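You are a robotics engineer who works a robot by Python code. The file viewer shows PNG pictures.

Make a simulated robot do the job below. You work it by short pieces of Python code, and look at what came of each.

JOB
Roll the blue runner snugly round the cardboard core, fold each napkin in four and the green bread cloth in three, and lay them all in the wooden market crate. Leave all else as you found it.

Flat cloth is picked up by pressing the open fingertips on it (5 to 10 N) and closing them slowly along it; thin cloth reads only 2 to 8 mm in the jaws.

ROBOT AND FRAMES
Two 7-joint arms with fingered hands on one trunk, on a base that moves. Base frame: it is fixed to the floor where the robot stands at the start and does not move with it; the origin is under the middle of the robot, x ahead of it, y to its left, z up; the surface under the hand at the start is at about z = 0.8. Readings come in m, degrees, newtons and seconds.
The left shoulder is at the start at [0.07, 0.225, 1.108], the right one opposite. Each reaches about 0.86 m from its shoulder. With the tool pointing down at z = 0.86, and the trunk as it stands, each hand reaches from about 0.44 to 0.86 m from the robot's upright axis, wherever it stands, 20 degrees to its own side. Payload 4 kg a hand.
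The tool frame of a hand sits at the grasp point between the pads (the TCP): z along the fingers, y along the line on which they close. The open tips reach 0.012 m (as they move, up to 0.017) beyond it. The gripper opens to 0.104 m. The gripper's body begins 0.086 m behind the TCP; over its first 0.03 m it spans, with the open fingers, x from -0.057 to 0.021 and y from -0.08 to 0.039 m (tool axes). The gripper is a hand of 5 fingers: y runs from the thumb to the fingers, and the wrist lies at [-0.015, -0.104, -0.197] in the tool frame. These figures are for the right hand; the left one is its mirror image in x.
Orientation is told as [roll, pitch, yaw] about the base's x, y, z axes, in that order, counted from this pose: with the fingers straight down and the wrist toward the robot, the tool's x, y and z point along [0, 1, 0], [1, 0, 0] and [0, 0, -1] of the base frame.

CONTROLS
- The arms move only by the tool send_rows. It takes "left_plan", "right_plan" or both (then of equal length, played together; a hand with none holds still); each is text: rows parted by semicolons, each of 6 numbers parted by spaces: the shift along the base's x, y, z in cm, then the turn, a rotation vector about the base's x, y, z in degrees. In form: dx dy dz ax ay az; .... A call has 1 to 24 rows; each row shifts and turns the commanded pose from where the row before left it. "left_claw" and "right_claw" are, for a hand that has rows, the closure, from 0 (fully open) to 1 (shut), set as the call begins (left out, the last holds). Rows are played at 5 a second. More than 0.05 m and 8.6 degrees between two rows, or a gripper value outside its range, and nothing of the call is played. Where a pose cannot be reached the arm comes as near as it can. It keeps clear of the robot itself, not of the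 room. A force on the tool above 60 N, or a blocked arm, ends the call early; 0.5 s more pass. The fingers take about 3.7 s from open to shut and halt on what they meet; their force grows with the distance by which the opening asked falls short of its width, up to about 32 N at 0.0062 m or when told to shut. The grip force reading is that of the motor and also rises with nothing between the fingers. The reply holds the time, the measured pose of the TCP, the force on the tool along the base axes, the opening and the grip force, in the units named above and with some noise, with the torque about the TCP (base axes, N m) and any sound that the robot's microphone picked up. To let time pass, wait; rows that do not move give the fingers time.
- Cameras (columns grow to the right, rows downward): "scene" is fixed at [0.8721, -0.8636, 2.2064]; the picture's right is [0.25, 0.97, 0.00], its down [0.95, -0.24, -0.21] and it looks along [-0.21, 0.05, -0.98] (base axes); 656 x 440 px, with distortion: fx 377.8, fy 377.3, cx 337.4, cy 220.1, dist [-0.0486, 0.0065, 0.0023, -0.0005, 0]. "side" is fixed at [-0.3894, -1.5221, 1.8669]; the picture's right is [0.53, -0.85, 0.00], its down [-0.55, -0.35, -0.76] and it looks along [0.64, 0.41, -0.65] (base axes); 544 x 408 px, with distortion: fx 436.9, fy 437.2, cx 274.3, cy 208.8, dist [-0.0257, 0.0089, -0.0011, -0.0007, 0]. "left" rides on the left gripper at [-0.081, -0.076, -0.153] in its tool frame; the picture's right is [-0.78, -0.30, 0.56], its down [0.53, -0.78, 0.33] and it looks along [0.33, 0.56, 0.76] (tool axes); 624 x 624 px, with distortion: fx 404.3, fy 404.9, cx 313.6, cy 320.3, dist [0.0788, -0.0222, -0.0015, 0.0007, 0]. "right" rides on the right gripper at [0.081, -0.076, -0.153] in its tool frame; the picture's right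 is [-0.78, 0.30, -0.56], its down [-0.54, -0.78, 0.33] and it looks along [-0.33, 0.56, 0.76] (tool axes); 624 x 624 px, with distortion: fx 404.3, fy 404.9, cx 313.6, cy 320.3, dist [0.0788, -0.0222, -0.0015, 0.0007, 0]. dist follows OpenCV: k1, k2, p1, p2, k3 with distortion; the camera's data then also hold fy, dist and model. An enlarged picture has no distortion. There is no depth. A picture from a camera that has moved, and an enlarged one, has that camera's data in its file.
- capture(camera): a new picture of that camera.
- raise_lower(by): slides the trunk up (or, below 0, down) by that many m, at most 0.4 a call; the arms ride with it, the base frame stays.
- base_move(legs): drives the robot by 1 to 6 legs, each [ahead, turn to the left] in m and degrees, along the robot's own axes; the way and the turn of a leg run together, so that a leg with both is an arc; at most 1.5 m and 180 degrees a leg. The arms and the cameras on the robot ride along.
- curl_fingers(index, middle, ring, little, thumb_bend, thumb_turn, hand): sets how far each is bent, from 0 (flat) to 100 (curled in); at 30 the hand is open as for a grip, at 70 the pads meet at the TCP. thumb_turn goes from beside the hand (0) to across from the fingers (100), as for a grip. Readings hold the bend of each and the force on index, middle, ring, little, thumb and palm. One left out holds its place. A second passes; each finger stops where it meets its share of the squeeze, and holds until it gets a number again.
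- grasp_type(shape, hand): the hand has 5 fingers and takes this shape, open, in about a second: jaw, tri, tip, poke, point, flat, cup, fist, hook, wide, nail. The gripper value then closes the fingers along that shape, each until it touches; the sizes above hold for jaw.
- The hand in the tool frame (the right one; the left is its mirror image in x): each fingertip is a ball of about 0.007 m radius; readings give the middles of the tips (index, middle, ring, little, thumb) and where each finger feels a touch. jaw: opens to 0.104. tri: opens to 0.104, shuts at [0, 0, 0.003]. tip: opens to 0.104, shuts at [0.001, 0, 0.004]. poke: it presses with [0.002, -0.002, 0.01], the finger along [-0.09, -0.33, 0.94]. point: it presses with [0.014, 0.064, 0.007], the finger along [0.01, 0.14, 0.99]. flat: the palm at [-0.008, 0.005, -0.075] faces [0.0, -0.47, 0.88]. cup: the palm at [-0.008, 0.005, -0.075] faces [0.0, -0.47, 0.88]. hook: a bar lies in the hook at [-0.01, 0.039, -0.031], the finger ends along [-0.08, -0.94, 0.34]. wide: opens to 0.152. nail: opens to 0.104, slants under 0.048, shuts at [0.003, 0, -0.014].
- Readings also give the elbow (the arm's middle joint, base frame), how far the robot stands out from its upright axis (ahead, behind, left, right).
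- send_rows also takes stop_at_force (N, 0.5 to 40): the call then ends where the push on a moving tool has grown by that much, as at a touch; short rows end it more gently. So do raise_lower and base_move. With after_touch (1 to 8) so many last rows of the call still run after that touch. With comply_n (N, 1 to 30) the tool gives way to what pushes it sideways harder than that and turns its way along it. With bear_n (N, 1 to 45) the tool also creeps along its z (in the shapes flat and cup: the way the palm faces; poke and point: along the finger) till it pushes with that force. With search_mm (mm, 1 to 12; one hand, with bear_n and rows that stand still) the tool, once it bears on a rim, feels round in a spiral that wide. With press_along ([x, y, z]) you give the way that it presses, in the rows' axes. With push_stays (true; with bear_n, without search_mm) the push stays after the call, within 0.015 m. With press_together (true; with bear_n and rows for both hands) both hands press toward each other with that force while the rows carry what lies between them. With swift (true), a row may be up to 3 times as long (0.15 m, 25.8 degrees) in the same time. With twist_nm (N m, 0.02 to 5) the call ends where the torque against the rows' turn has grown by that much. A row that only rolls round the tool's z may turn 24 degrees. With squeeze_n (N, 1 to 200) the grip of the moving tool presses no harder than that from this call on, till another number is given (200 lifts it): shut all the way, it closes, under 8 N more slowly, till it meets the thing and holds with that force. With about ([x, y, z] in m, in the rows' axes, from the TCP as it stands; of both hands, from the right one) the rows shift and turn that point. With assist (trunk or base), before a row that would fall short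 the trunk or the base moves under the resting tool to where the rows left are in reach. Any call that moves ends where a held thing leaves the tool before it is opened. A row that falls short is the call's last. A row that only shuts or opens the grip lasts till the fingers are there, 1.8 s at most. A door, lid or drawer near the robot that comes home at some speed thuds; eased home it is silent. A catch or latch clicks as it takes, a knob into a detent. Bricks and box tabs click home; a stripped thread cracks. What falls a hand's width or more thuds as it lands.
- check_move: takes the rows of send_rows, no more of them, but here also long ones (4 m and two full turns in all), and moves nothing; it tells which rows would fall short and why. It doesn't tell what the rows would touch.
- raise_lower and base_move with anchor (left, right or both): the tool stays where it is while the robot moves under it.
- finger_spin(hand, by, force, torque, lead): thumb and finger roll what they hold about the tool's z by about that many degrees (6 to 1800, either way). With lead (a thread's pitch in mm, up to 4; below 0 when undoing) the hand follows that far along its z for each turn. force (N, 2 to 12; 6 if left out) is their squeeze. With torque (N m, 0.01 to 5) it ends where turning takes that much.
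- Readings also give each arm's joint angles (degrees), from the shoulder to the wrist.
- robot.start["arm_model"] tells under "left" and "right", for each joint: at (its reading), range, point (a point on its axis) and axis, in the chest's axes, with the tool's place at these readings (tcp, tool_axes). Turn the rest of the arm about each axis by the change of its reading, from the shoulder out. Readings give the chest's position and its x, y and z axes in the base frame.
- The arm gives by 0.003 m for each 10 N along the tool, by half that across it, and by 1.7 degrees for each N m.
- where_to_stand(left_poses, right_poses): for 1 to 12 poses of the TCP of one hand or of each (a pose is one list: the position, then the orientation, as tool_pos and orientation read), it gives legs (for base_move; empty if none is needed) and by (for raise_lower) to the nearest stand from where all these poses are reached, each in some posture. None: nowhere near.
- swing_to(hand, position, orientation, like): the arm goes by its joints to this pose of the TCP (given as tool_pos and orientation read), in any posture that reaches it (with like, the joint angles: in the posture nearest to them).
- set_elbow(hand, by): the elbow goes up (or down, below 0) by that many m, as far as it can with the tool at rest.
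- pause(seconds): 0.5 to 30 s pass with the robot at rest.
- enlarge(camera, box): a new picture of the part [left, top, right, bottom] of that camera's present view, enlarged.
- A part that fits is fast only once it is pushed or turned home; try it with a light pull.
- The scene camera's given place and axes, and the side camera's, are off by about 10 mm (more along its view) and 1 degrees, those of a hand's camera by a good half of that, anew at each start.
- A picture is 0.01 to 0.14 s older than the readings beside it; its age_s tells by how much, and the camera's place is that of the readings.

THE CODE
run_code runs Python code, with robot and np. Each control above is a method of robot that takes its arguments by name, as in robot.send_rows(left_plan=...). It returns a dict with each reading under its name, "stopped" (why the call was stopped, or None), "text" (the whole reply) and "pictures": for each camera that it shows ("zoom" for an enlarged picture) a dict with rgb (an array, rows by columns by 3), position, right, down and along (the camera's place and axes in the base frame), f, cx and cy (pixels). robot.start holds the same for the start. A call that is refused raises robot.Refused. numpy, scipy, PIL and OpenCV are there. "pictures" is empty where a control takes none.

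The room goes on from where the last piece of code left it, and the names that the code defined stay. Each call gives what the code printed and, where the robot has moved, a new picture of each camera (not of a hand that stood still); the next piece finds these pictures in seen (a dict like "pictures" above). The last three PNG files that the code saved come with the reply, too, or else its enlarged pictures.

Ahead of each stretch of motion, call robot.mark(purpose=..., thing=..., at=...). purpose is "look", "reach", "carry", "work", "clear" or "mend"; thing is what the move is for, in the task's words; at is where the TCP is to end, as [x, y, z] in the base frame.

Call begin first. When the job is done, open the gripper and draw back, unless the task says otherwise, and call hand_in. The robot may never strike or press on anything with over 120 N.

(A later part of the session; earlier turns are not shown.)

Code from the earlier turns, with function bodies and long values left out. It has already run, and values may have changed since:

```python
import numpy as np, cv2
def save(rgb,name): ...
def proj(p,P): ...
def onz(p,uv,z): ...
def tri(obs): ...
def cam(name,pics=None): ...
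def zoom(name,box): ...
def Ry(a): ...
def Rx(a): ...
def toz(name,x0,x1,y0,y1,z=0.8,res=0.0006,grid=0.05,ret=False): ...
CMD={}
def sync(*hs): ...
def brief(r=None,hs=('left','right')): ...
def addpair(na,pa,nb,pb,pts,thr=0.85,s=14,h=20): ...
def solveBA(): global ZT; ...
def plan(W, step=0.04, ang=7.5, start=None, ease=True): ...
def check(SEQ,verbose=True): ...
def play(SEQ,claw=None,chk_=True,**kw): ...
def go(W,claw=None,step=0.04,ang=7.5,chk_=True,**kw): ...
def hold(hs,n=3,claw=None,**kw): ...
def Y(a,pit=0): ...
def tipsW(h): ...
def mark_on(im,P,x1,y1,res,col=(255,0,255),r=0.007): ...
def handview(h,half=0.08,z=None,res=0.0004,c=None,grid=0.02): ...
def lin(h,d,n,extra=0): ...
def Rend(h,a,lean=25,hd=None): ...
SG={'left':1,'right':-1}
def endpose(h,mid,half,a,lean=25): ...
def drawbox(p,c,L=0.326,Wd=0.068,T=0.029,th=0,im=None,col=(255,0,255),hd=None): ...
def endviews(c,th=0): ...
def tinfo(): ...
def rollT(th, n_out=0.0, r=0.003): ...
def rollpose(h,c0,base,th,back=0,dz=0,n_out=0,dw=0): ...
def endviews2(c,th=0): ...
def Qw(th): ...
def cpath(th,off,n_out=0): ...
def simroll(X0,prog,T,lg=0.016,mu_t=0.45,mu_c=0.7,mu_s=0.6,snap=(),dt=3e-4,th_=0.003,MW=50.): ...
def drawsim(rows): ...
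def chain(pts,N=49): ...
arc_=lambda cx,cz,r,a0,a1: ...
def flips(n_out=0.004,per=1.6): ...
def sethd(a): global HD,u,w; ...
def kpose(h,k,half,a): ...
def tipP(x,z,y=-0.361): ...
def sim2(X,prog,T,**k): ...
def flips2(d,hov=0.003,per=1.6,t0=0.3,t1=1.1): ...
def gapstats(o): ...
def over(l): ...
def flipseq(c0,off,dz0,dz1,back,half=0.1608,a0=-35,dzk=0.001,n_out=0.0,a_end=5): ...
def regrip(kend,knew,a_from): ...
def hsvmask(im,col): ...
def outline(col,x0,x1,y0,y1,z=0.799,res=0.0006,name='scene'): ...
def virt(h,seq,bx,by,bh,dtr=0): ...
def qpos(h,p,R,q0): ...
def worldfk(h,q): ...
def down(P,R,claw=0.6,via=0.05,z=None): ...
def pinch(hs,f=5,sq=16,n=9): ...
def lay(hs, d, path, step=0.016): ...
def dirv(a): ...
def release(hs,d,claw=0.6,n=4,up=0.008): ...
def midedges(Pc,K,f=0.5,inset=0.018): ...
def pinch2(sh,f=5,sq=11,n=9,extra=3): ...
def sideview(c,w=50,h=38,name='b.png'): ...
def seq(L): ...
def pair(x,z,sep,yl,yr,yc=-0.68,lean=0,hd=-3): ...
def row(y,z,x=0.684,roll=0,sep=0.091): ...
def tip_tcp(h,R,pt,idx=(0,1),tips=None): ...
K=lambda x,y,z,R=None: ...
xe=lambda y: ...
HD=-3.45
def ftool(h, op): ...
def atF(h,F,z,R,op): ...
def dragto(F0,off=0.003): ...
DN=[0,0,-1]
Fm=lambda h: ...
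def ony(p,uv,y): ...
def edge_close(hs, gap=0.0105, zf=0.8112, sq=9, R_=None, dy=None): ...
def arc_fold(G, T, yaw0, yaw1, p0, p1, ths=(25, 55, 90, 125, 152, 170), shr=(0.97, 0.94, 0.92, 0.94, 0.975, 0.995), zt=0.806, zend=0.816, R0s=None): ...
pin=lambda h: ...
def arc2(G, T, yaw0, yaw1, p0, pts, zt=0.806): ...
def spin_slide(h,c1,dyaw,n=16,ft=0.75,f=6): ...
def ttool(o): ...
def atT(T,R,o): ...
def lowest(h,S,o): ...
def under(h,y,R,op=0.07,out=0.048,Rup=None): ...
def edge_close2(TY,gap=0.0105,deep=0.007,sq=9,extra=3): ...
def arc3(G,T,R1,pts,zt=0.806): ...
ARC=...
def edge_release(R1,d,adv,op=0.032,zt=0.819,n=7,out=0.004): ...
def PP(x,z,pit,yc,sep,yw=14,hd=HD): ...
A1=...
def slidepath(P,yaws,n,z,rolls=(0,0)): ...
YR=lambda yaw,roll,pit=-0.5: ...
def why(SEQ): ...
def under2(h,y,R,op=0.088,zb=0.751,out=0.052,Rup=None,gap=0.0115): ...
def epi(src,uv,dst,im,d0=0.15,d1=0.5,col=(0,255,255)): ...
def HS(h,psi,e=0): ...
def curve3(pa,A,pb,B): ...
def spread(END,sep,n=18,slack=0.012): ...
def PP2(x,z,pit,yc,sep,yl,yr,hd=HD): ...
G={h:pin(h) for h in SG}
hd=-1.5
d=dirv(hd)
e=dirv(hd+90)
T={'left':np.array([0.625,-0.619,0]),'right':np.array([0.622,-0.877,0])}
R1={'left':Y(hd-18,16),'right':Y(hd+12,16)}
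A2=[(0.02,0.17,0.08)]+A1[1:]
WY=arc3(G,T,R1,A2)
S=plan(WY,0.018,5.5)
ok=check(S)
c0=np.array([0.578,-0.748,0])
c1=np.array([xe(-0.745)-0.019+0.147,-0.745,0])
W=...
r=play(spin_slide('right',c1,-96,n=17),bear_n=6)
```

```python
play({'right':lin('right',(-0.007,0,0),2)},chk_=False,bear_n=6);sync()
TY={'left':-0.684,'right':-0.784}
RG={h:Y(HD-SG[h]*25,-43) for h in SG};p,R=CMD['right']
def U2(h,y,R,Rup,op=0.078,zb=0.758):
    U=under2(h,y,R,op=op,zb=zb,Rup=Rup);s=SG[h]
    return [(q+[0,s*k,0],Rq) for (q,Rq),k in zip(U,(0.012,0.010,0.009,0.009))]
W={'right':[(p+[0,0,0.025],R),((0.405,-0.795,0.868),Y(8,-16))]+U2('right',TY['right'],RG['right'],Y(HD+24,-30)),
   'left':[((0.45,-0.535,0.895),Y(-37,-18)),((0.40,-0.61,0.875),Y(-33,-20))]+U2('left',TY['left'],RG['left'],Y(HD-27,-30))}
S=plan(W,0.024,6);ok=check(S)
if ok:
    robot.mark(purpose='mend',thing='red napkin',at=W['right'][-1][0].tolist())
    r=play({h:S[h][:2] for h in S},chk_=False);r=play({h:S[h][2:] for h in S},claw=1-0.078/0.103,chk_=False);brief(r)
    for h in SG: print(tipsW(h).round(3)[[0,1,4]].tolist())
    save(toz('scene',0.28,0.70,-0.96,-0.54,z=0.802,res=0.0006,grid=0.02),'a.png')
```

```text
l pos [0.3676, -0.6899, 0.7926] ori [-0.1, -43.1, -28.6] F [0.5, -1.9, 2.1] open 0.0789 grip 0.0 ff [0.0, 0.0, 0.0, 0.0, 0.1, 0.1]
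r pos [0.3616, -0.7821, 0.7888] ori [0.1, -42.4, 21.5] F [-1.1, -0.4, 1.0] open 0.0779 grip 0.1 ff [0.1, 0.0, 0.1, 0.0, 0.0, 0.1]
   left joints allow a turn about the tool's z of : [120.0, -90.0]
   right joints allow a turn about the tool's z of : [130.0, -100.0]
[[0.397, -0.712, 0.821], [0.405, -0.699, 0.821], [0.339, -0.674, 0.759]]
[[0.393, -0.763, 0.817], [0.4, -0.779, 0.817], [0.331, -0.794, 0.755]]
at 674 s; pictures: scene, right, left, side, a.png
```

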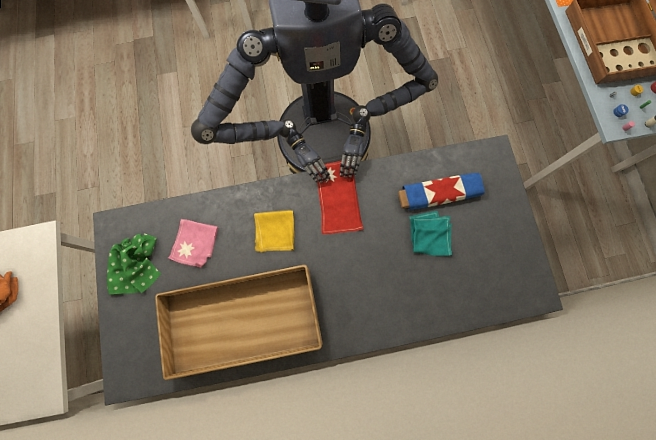

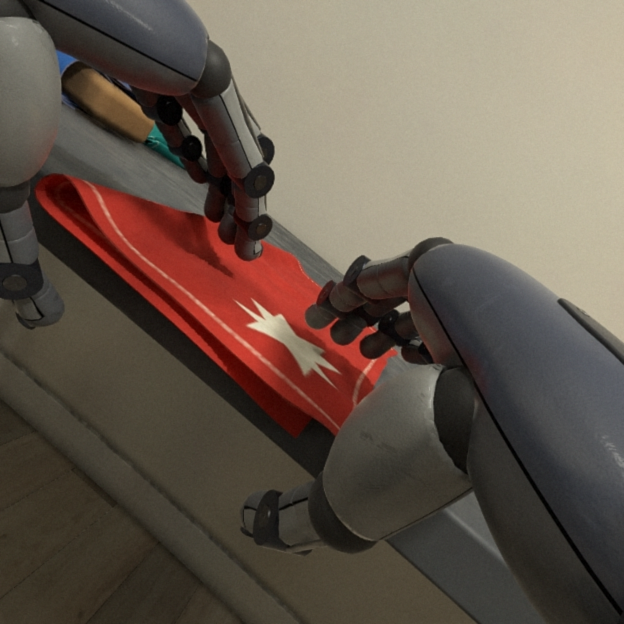

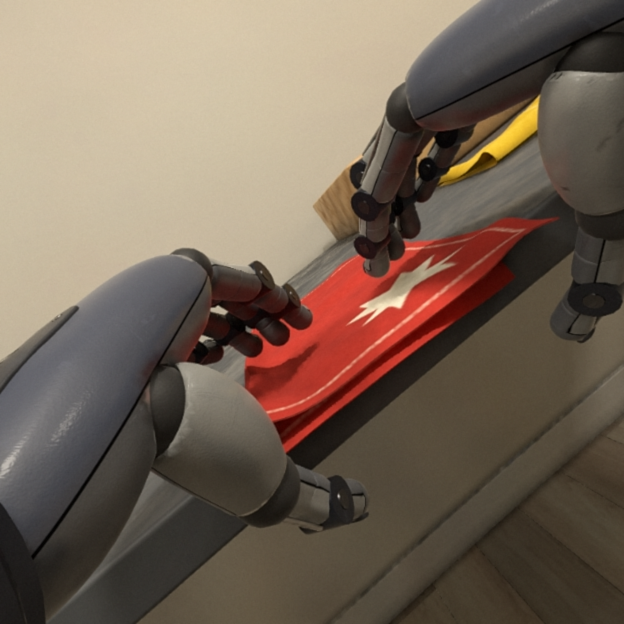

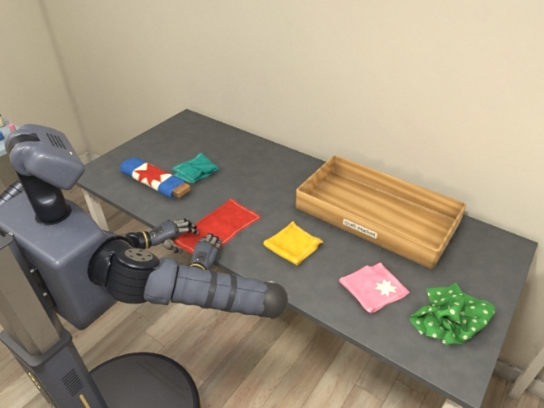

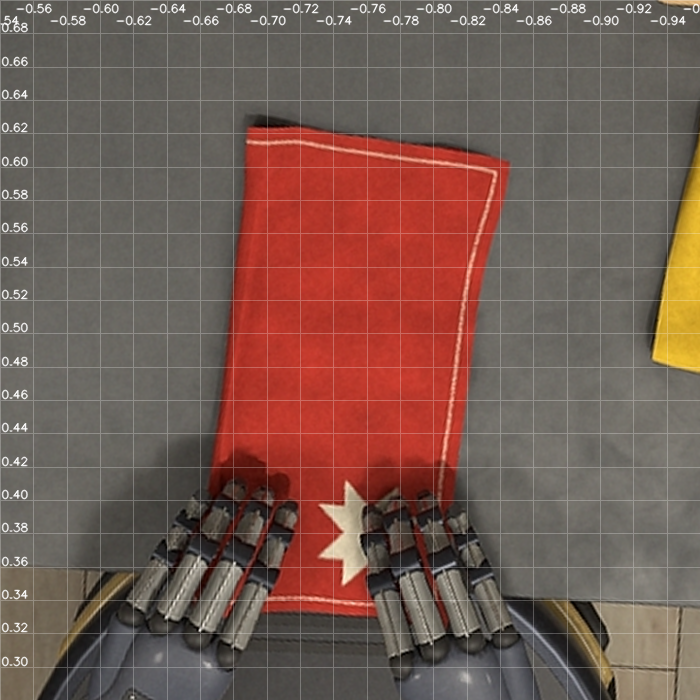

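```python
pl=cam('left');pr=cam('right')
print('lower corner',tri([(pr,[296,436]),(pl,[514,277])]),xe(-0.79))
print('top corner',ony(pl,[559,218],-0.808),' spine',ony(pr,[38,190],-0.657))
```

```text
lower corner (array([ 0.3303, -0.7857,  0.7863]), [0.0005391838969023656, 0.0005391838969022553]) 0.344214
top corner [ 0.3207 -0.808   0.7962]  spine [ 0.3332 -0.657   0.7976]
at 674 s; pictures: none, as the robot has not moved
```

```python
r=edge_close2({'left':-0.678,'right':-0.774},deep={'left':0.003,'right':0.004},gap=0.0098)
save(np.hstack([zoom('left',[230,220,530,520])['rgb'],zoom('right',[60,180,400,520])['rgb']]),'a.png')
save(toz('scene',0.28,0.68,-0.90,-0.60,z=0.802,res=0.0005,grid=0.02),'b.png')
print({h:pin(h).round(4) for h in SG})
```

```text
left open 0.0 grip 8.4 F [0.8, -3.5, 1.7] tips [[-0.0065, 0.0027, 0.004], [0.0109, 0.001, 0.0032], [-0.0003, -0.0114, 0.0043]] [0.0, 0.0, 0.0, 0.1, 0.1, 0.1]
right open 0.0 grip 9.0 F [0.1, 2.2, 4.2] tips [[0.0061, 0.0043, 0.0051], [-0.0106, 0.0032, 0.0052], [0.0005, -0.0105, 0.004]] [0.0, 0.0, 0.0, 0.1, 0.0, 0.0]
{'left': array([ 0.3487, -0.6803,  0.8113]), 'right': array([ 0.3418, -0.7728,  0.8096])}
at 678 s; pictures: scene, right, left, side, a.png, b.png
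```

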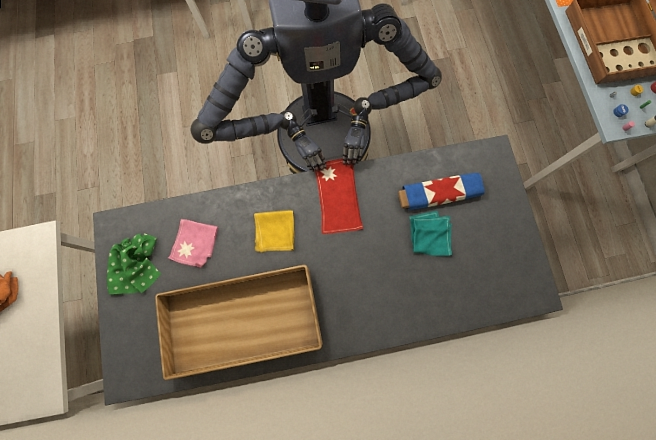

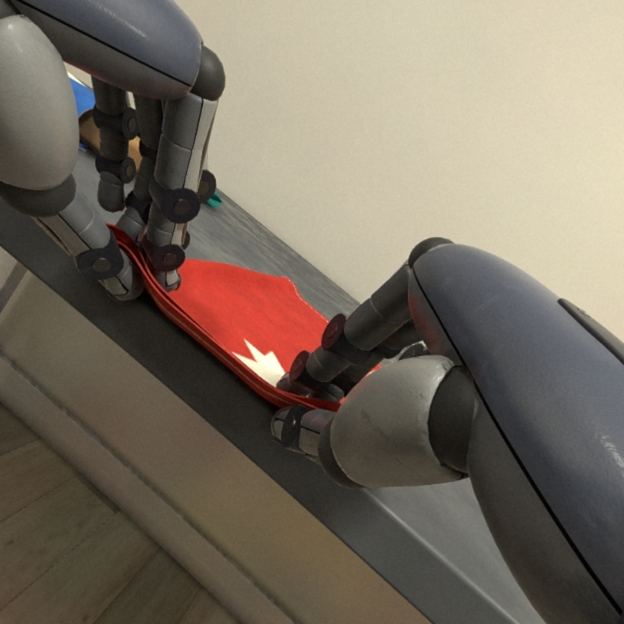

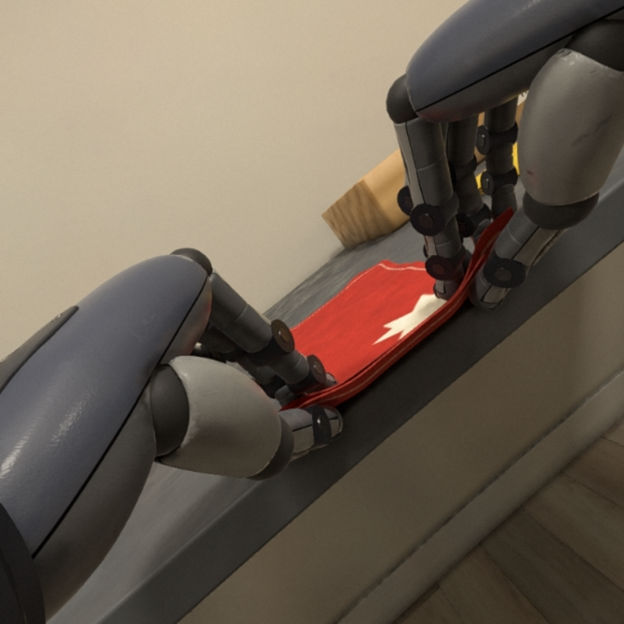

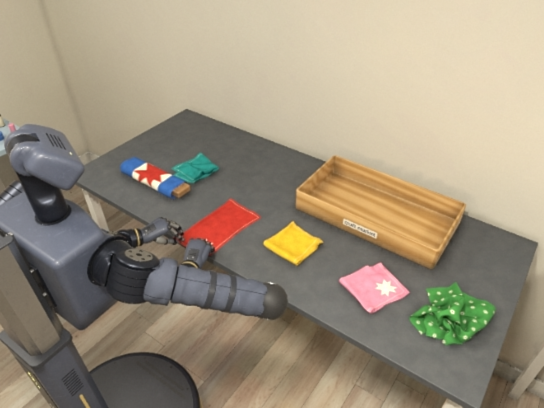

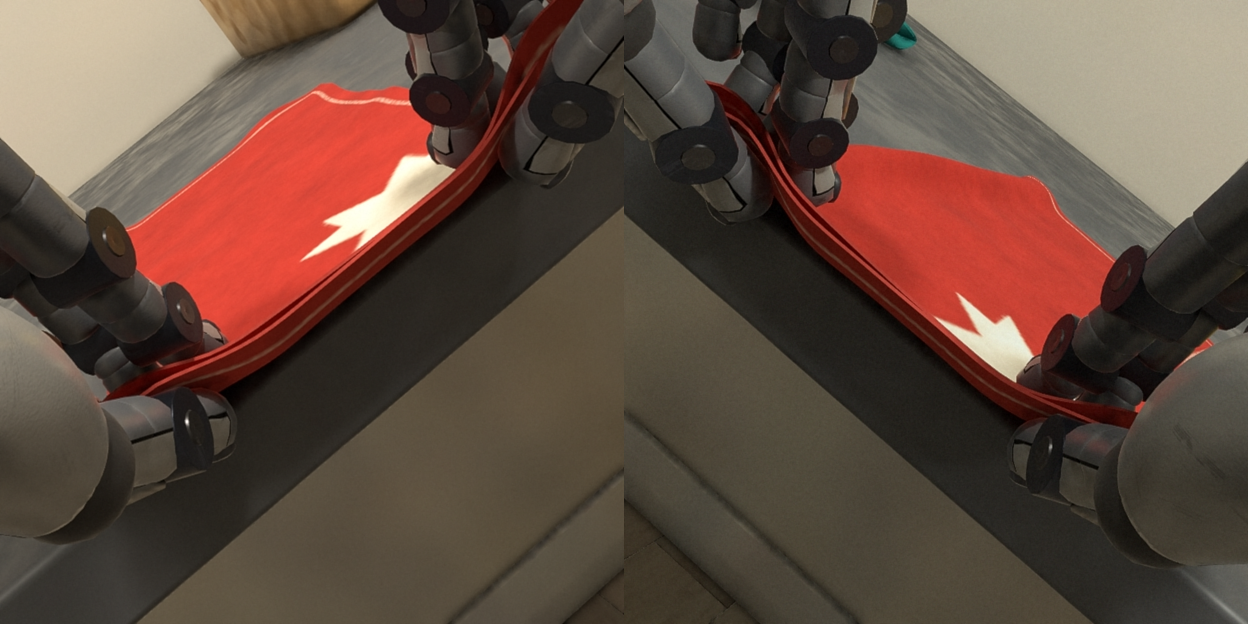

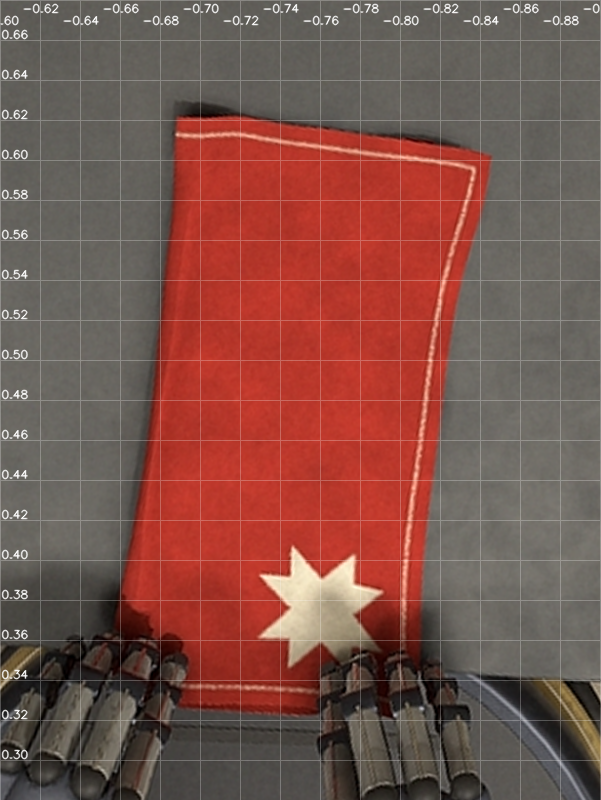

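```python
sync();G={h:pin(h) for h in SG};hd=-6.5;d=dirv(hd);e=dirv(hd+90)
T={'left':np.array([0.601,-0.711,0]),'right':np.array([0.590,-0.8035,0])}
R1={h:Ry(12)@Rx(-SG[h]*7)@Y(hd+1-SG[h]*42) for h in SG}
WY=arc3(G,T,R1,ARC);S=plan(WY,0.017,5.5);ok=check(S);print(ok)
if ok:
    robot.mark(purpose='mend',thing='red napkin',at=WY['left'][-1][0].tolist())
    r=play(S);brief(r)
    sideview([0.55,-0.76,0.83],40,30)
    save(toz('scene',0.42,0.70,-0.90,-0.62,z=0.803,res=0.0005,grid=0.02),'a.png')
```

```text
True
l pos [0.6017, -0.7131, 0.8286] ori [-13.8, 3.0, -47.0] F [-0.2, -2.4, 0.2] open 0.0 grip 9.1 ff [0.0, 0.0, 0.1, 0.0, 0.0, 0.0]
r pos [0.5935, -0.802, 0.8279] ori [12.9, 5.1, 36.4] F [1.6, 3.0, 1.3] open 0.0 grip 9.2 ff [0.1, 0.1, 0.0, 0.1, 0.1, 0.0]
   left joints allow a turn about the tool's z of : [20.0, -90.0]
   right joints allow a turn about the tool's z of : [110.0, -30.0]
at 683 s; pictures: scene, right, left, side, b.png, a.png
```

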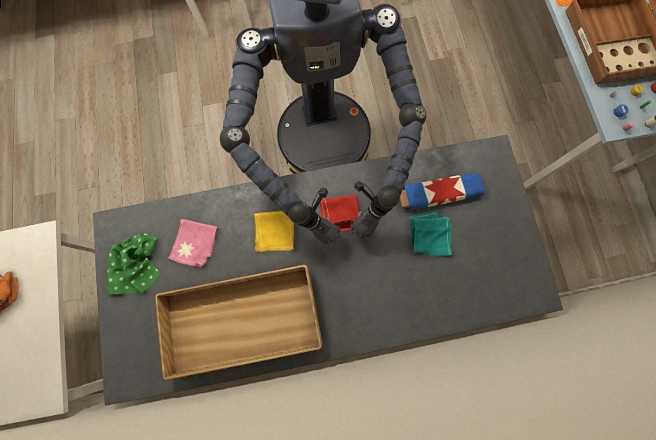

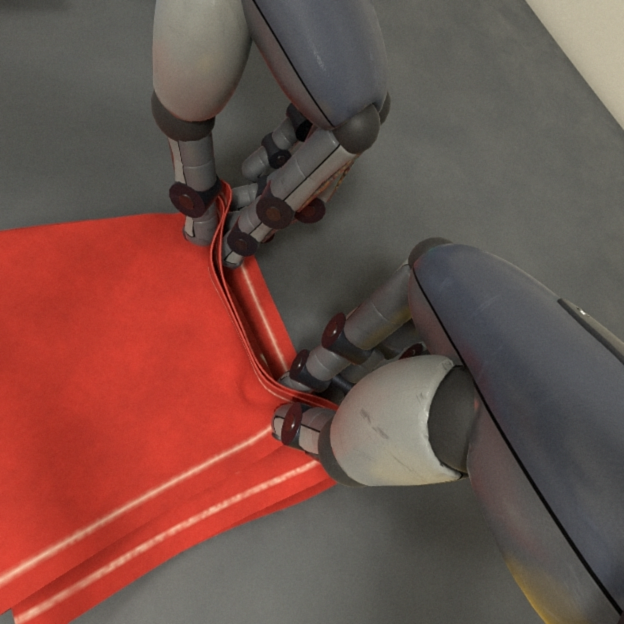

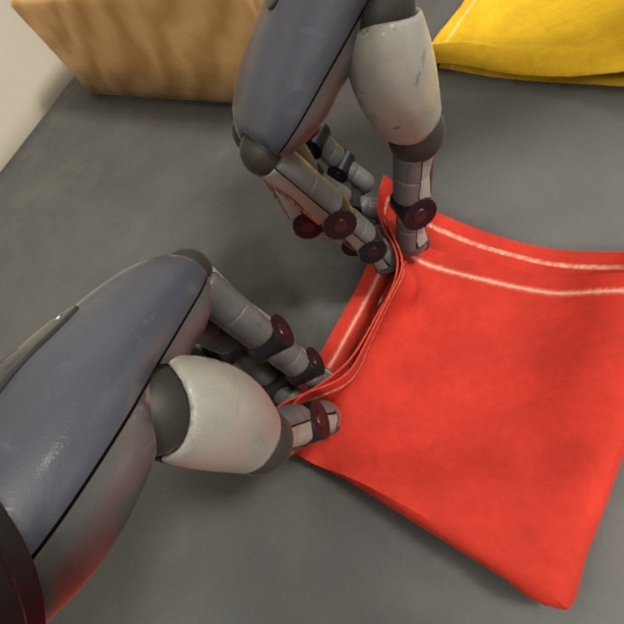

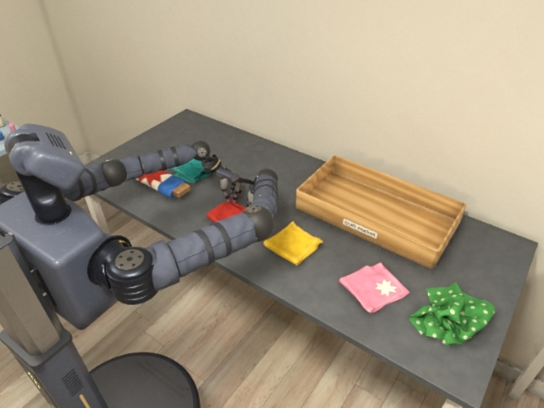

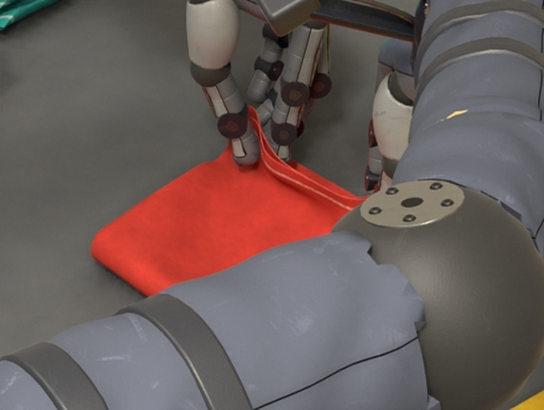

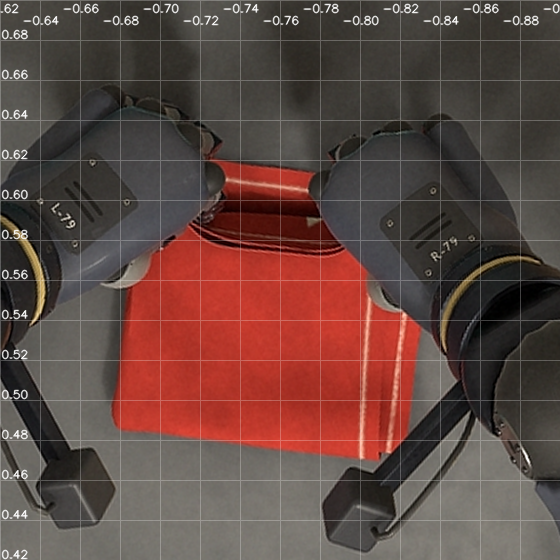

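```python
robot.mark(purpose='mend',thing='red napkin',at=[0.57,-0.86,0.90])
edge_release({h:Rx(-SG[h]*5)@Y(hd+1-SG[h]*42) for h in SG},d,{'left':0.026,'right':0.026},zt=0.82)
r=go({h:[(CMD[h][0]+d*0.004+SG[h]*e*0.006+[0,0,0.022],CMD[h][1]),(CMD[h][0]+SG[h]*e*(0.09 if h=='left' else 0.05)+[-0.03,0,0.08],Y(HD-SG[h]*35,-5))] for h in SG},step=0.028);brief(r)
sideview([0.55,-0.76,0.83],40,30)
save(toz('scene',0.30,0.85,-1.15,-0.30,z=0.803,res=0.001,grid=0.05),'a.png')
```

```text
l pos [0.6202, -0.6326, 0.905] ori [0.2, -4.8, -38.4] F [0.9, -0.6, 0.6] open 0.0327 grip 0.0 ff [0.1, 0.0, 0.0, 0.0, 0.1, 0.0]
r pos [0.5951, -0.8508, 0.9032] ori [-0.1, -5.2, 31.5] F [1.2, -0.4, -1.0] open 0.032 grip 0.0 ff [0.1, 0.0, 0.0, 0.0, 0.1, 0.1]
   left joints allow a turn about the tool's z of : [60.0, -120.0]
   right joints allow a turn about the tool's z of : [0.0, -70.0]
at 686 s; pictures: scene, right, left, side, b.png, a.png
```

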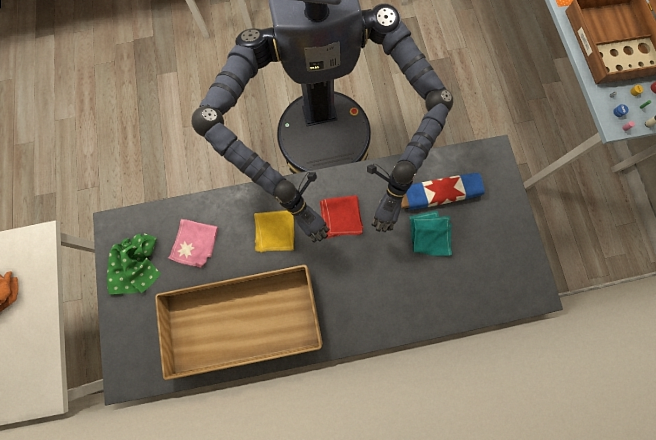

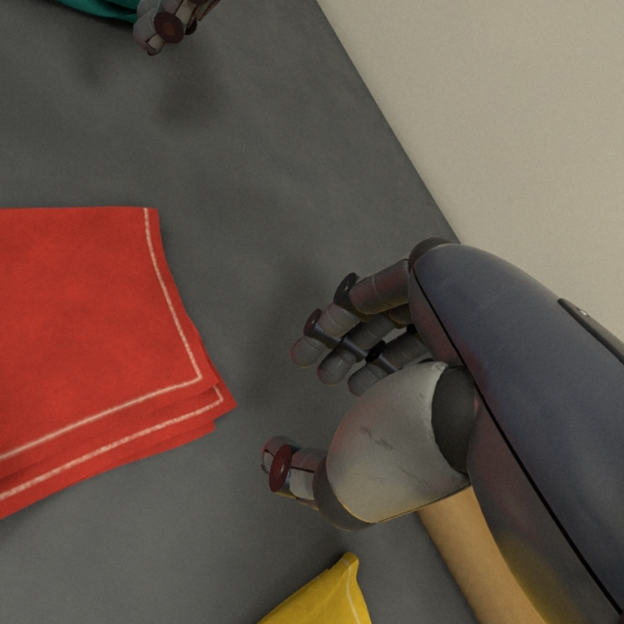

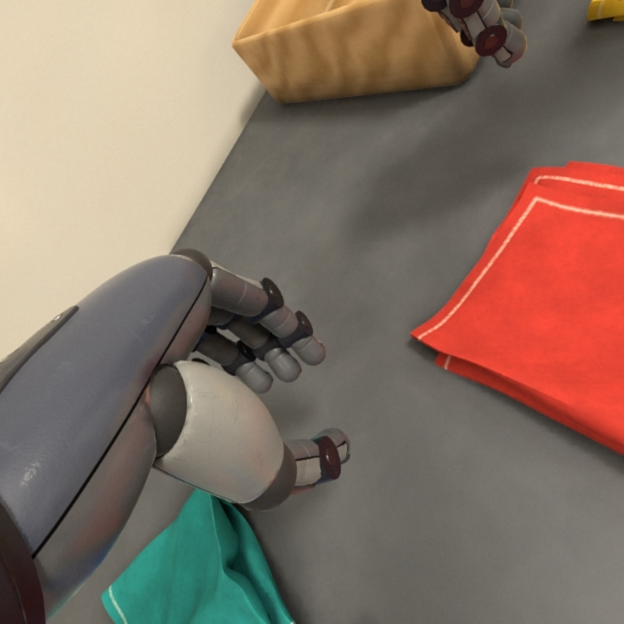

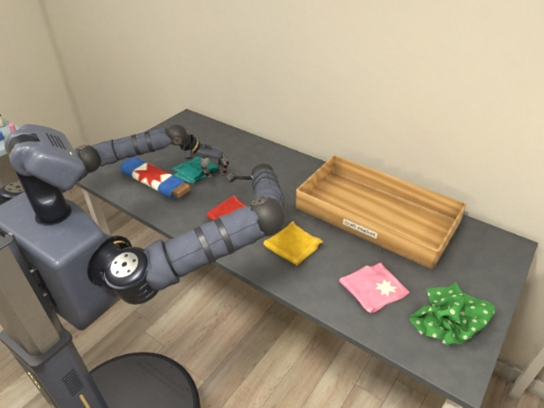

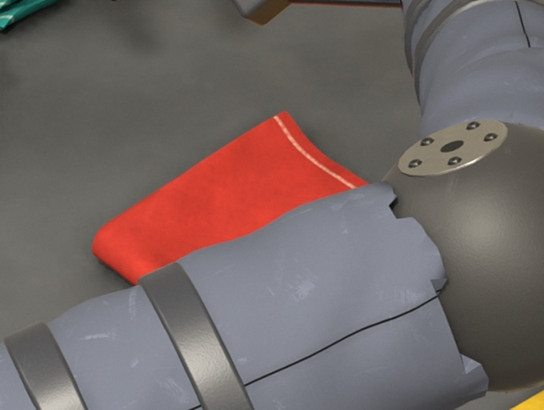

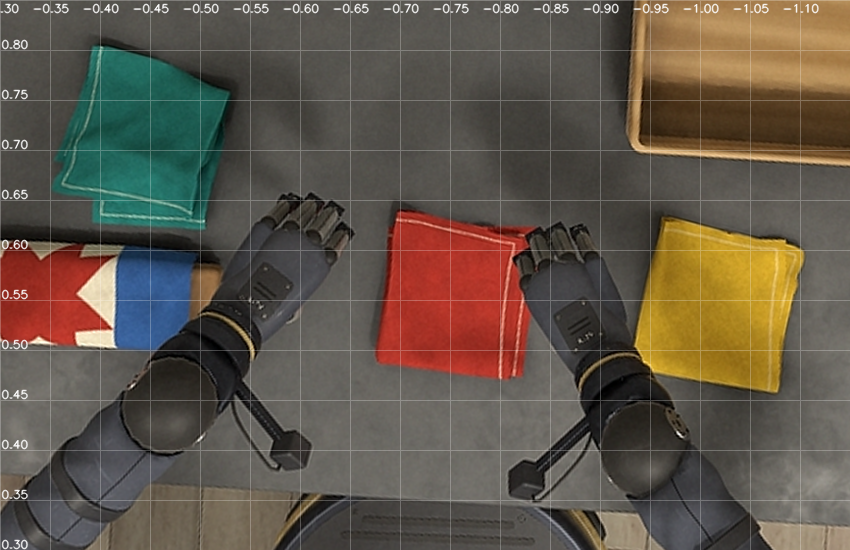

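```python
save(toz('scene',0.60,0.83,-0.56,-0.32,z=0.805,res=0.0003,grid=0.02),'a.png')
sideview([0.71,-0.44,0.81],26,20)
```

```text
at 686 s; pictures: a.png, b.png
```

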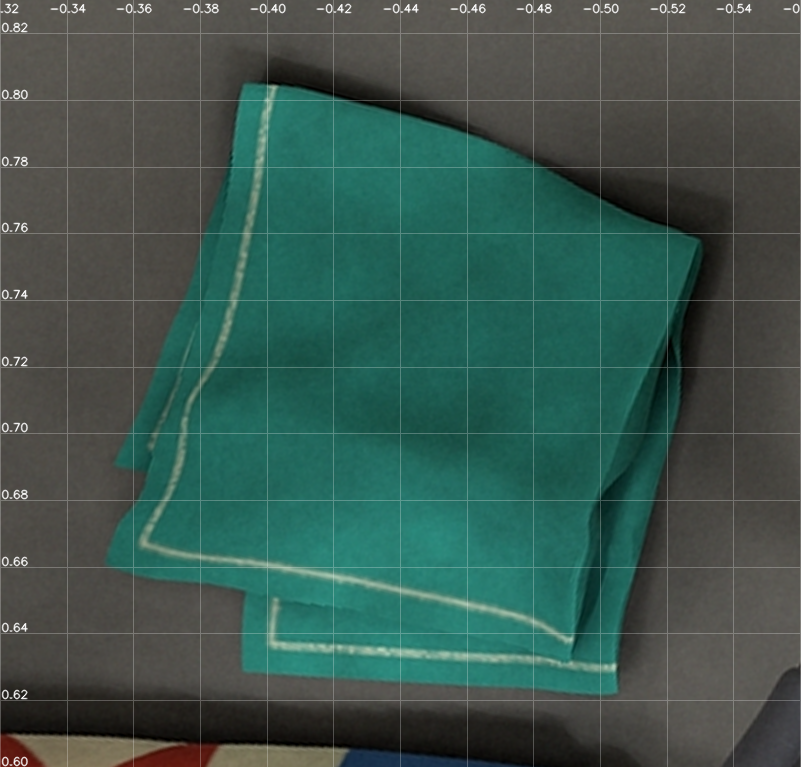

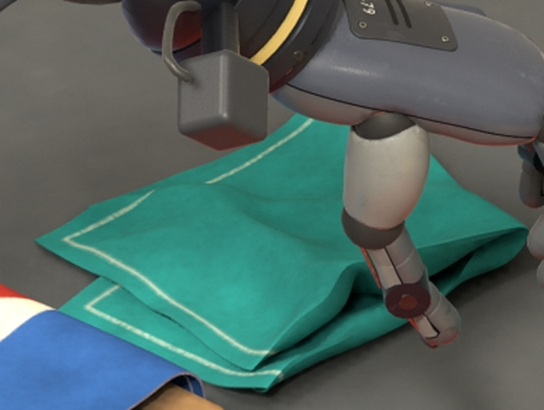

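```python
cT=np.array([0.712,-0.445]);cR=np.array([0.553,-0.755])
Rl=YR(-25,8)
W={'left':[((0.68,-0.52,0.895),YR(-30,6,-3)),((cT[0],cT[1]-0.003,0.855),Rl),((cT[0],cT[1],0.822),Rl)],
   'right':[((0.57,-0.79,0.885),Y(42,-3)),((cR[0],cR[1]-0.002,0.85),Y(48,-0.5)),((cR[0],cR[1],0.822),Y(48,-0.5))]}
PT=[cT,(0.712,-0.56),(0.68,-0.655),(0.56,-0.685),(0.429,-0.672)];PR=[cR,(0.45,-0.765),(0.397,-0.83),(0.39,-0.94),(0.387,-1.045)]
S0=plan(W,0.03,7);SL=slidepath(PT,(-25,19),22,0.813,(8,0));SR=slidepath(PR,(48,46),22,0.813)
print(why(S0),why({'left':[W['left'][-1]]+SL,'right':[W['right'][-1]]+SR}))
robot.mark(purpose='mend',thing='teal napkin',at=[cT[0],cT[1],0.815])
r=play(S0,claw=0.14)
hold(['left','right'],5,bear_n=5,press_along=DN);sync();brief()
SL=slidepath(PT,(-25,19),22,CMD['left'][0][2],(8,0));SR=slidepath(PR,(48,46),22,CMD['right'][0][2])
robot.mark(purpose='mend',thing='teal napkin',at=SL[-1][0].tolist())
r=play({'left':SL,'right':SR},bear_n=5,press_along=DN);sync();brief(r)
save(toz('scene',0.26,0.70,-1.18,-0.50,z=0.805,res=0.0008,grid=0.05),'a.png')
sideview([0.39,-0.67,0.80],40,30)
```

```text
ok ok
l pos [0.7112, -0.4449, 0.8149] ori [8.2, -0.6, -25.0] F [0.3, -1.0, 0.7] open 0.0901 grip 0.2 ff [0.0, 0.0, 0.0, 0.0, 0.1, 0.0]
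r pos [0.5539, -0.7554, 0.8132] ori [-0.1, -0.8, 48.0] F [-1.7, -1.0, 4.1] open 0.0898 grip 0.0 ff [0.1, 0.1, 0.0, 0.0, 0.0, 0.1]
l pos [0.4294, -0.672, 0.8129] ori [-0.4, -0.6, 19.0] F [1.5, -0.1, 6.0] open 0.0855 grip 0.8 ff [0.0, 0.0, 0.0, 0.0, 0.1, 0.1]
r pos [0.3868, -1.0443, 0.8134] ori [-0.3, 0.0, 45.9] F [-0.3, 0.5, 5.7] open 0.0772 grip 0.2 ff [0.1, 0.0, 0.0, 0.0, 0.1, 0.1]
   left joints allow a turn about the tool's z of : [260.0, -70.0]
   right joints allow a turn about the tool's z of : [10.0, -160.0]
at 695 s; pictures: scene, right, left, side, a.png, b.png
```

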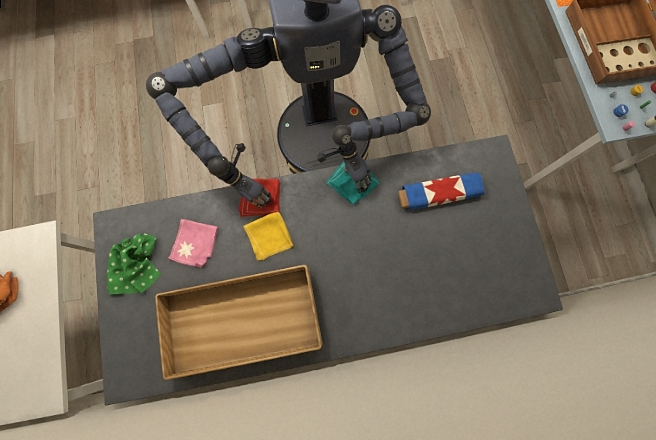

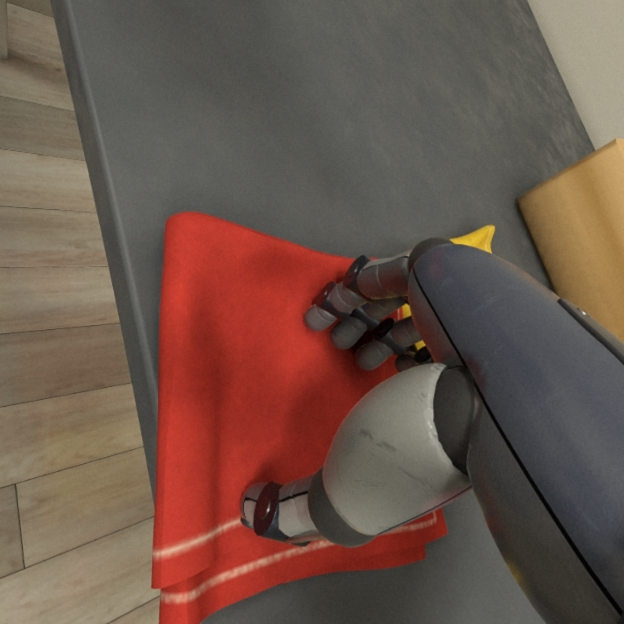

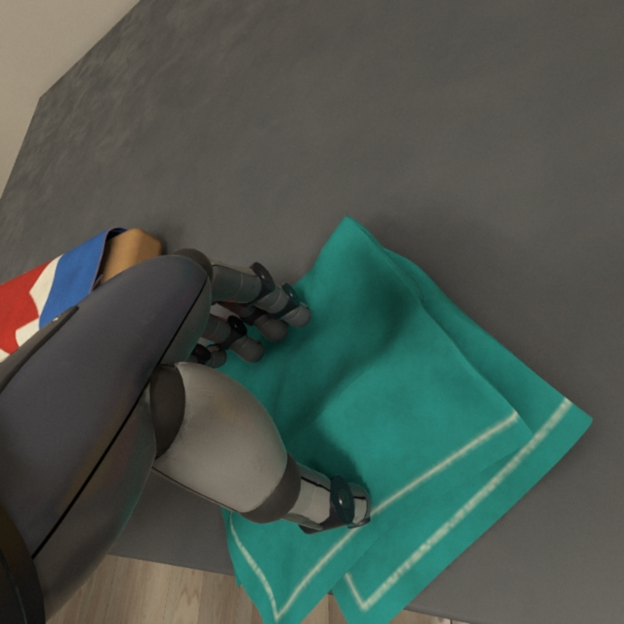

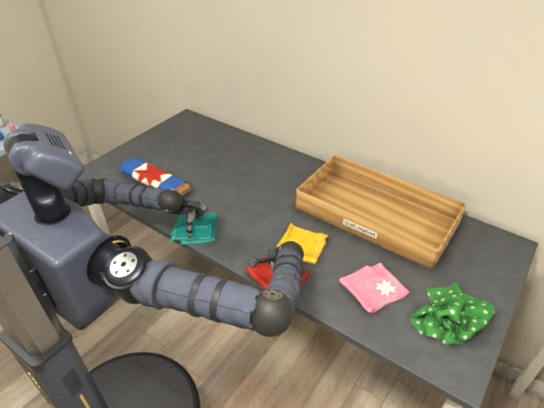

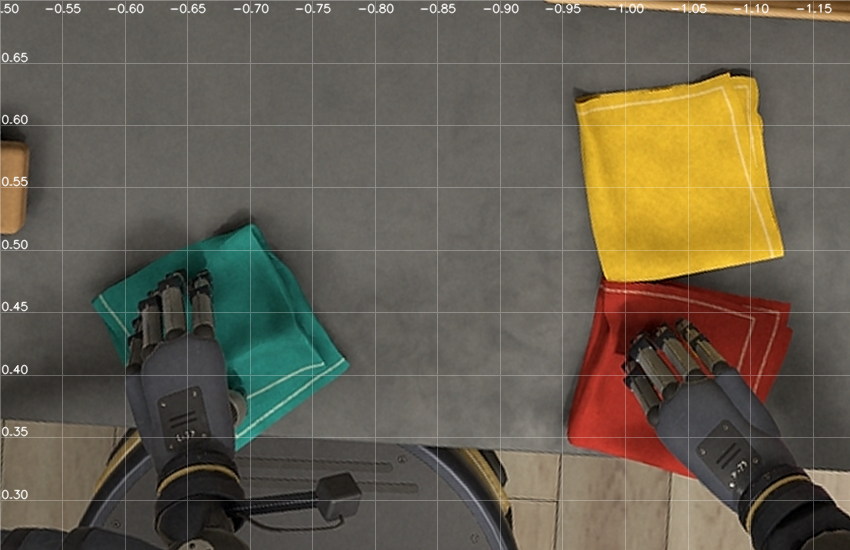

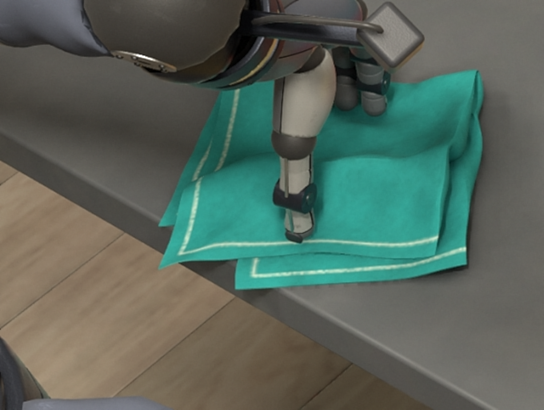

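```python
pl=cam('left');ps=cam('side');uvc=proj(ps,[[0.39,-0.67,0.80]])[0];qs=zoom('side',[uvc[0]-40,uvc[1]-30,uvc[0]+40,uvc[1]+30])
H,er=tri([(pl,[277,616]),(qs,[181,253])]);print('hem',H,er,xe(H[1]))
print('tip',onz(qs,[160,269],H[2]-0.004),'T4',onz(qs,[159,226],0.799),'T3',onz(qs,[236,290],0.795),'edges at table',onz(pl,[237,580],0.801),onz(pl,[333,591],0.802))
yT=float(H[1])+0.000;Rg=Y(5,-43);sync();pL,RL=CMD['left'];pR,RR=CMD['right']
W={'left':[(pL+[0,0,0.028],RL),((0.405,-0.655,0.868),Y(10,-18))]+under2('left',yT,Rg,Rup=Y(6,-32),op=0.088,zb=0.753),
   'right':[(pR+[0,0,0.03],RR),((0.39,-1.01,0.89),Y(46,-10)),((0.40,-0.96,0.93),Y(45,-20)),((0.41,-0.925,0.955),Y(45,-27)),((0.415,-0.91,0.965),Y(45,-30)),((0.42,-0.90,0.97),Y(45,-32))]}
S=plan(W,0.025,6.5);ok=check(S)
if ok:
    robot.mark(purpose='mend',thing='teal napkin',at=W['left'][-1][0].tolist())
    r=play(S);brief(r)
    print(tipsW('left').round(3)[[0,1,2,4]].tolist())
    sideview([0.37,-0.65,0.80],36,27)
```

```text
hem [ 0.3415 -0.6441  0.7934] [0.0010176237904395789, 0.0010176237904393104] 0.3529952422836633
tip [[ 0.3292 -0.6409  0.7894]] T4 [[ 0.3462 -0.6268  0.799 ]] T3 [[ 0.3345 -0.6888  0.795 ]] edges at table [[ 0.3542 -0.6251  0.801 ]] [[ 0.3536 -0.6773  0.802 ]]
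l pos [0.3768, -0.6406, 0.7888] ori [0.0, -42.8, 5.2] F [0.0, -1.5, 2.7] open 0.0924 grip 0.1 ff [0.1, 0.0, 0.0, 0.0, 0.1, 0.0]
r pos [0.4194, -0.901, 0.9672] ori [0.2, -31.9, 45.2] F [-0.6, -1.3, 0.6] open 0.0914 grip 0.0 ff [0.0, 0.0, 0.0, 0.0, 0.0, 0.1]
   left joints allow a turn about the tool's z of : [290.0, -70.0]
   right joints allow a turn about the tool's z of : [0.0, 0.0]
[[0.418, -0.643, 0.82], [0.417, -0.626, 0.821], [0.413, -0.609, 0.824], [0.34, -0.644, 0.751]]
at 699 s; pictures: scene, right, left, side, b.png
```

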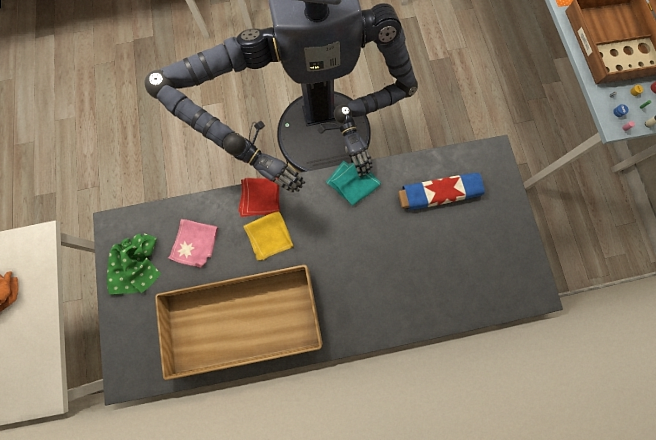

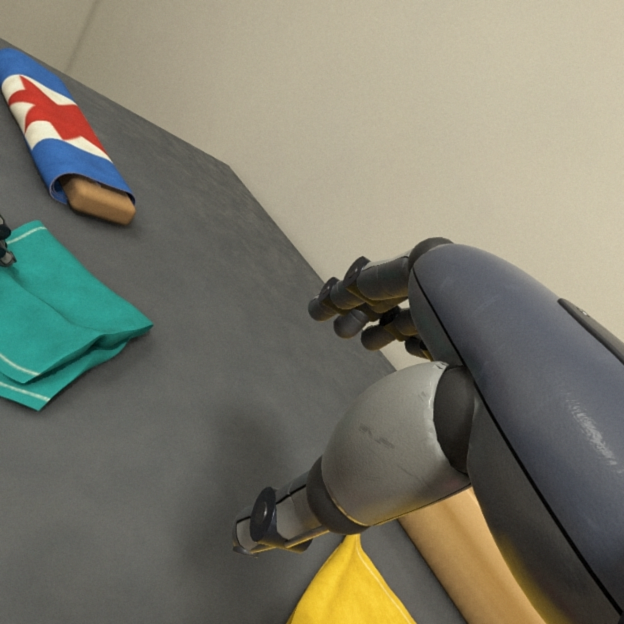

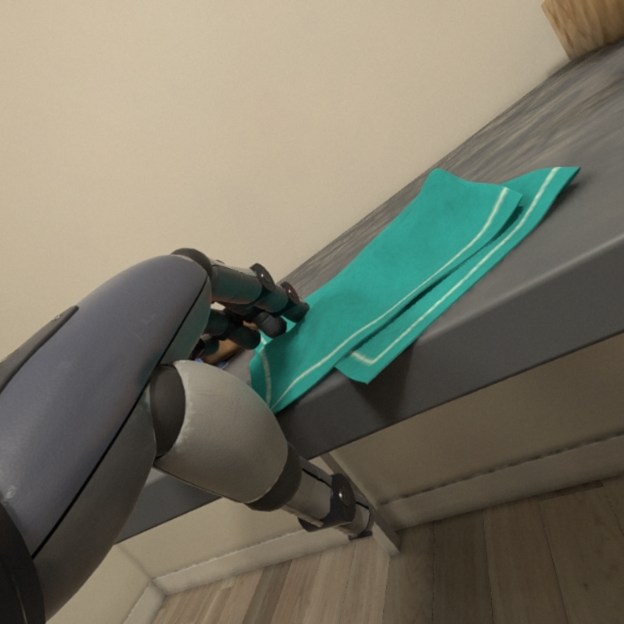

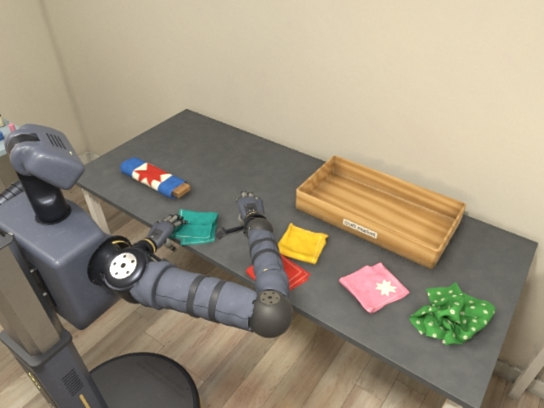

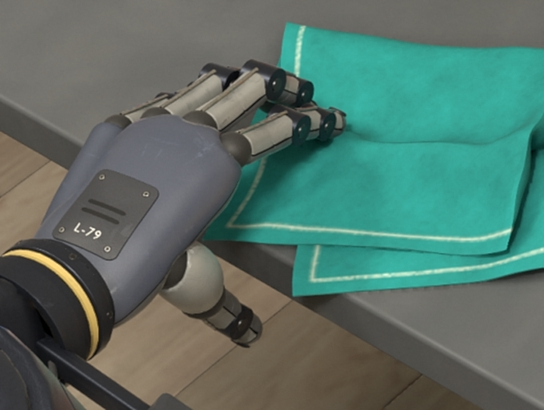

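```python
pl=cam('left');ps=cam('side');uvc=proj(ps,[[0.37,-0.65,0.80]])[0];qs=zoom('side',[uvc[0]-36,uvc[1]-27,uvc[0]+36,uvc[1]+27])
H,er=tri([(pl,[271,408]),(qs,[228,228])]);print('hem',H,er,xe(H[1]))
yT=float(H[1])-0.003
r=edge_close2({'left':yT},deep=0.001,gap=0.0105)
save(zoom('left',[230,290,430,490])['rgb'],'a.png')
sideview([0.37,-0.65,0.80],36,27)
```

```text
hem [ 0.3449 -0.6443  0.804 ] [0.001575489534475978, 0.0015754895344760609] 0.3529877865168896
left open 0.0 grip 9.1 F [0.7, -3.3, 3.5] tips [[-0.0053, 0.0034, 0.0042], [0.0111, -0.0012, 0.0039], [-0.0011, -0.0115, 0.004]] [0.0, 0.0, 0.0, 0.0, 0.1, 0.0]
at 704 s; pictures: scene, left, side, a.png, b.png
```

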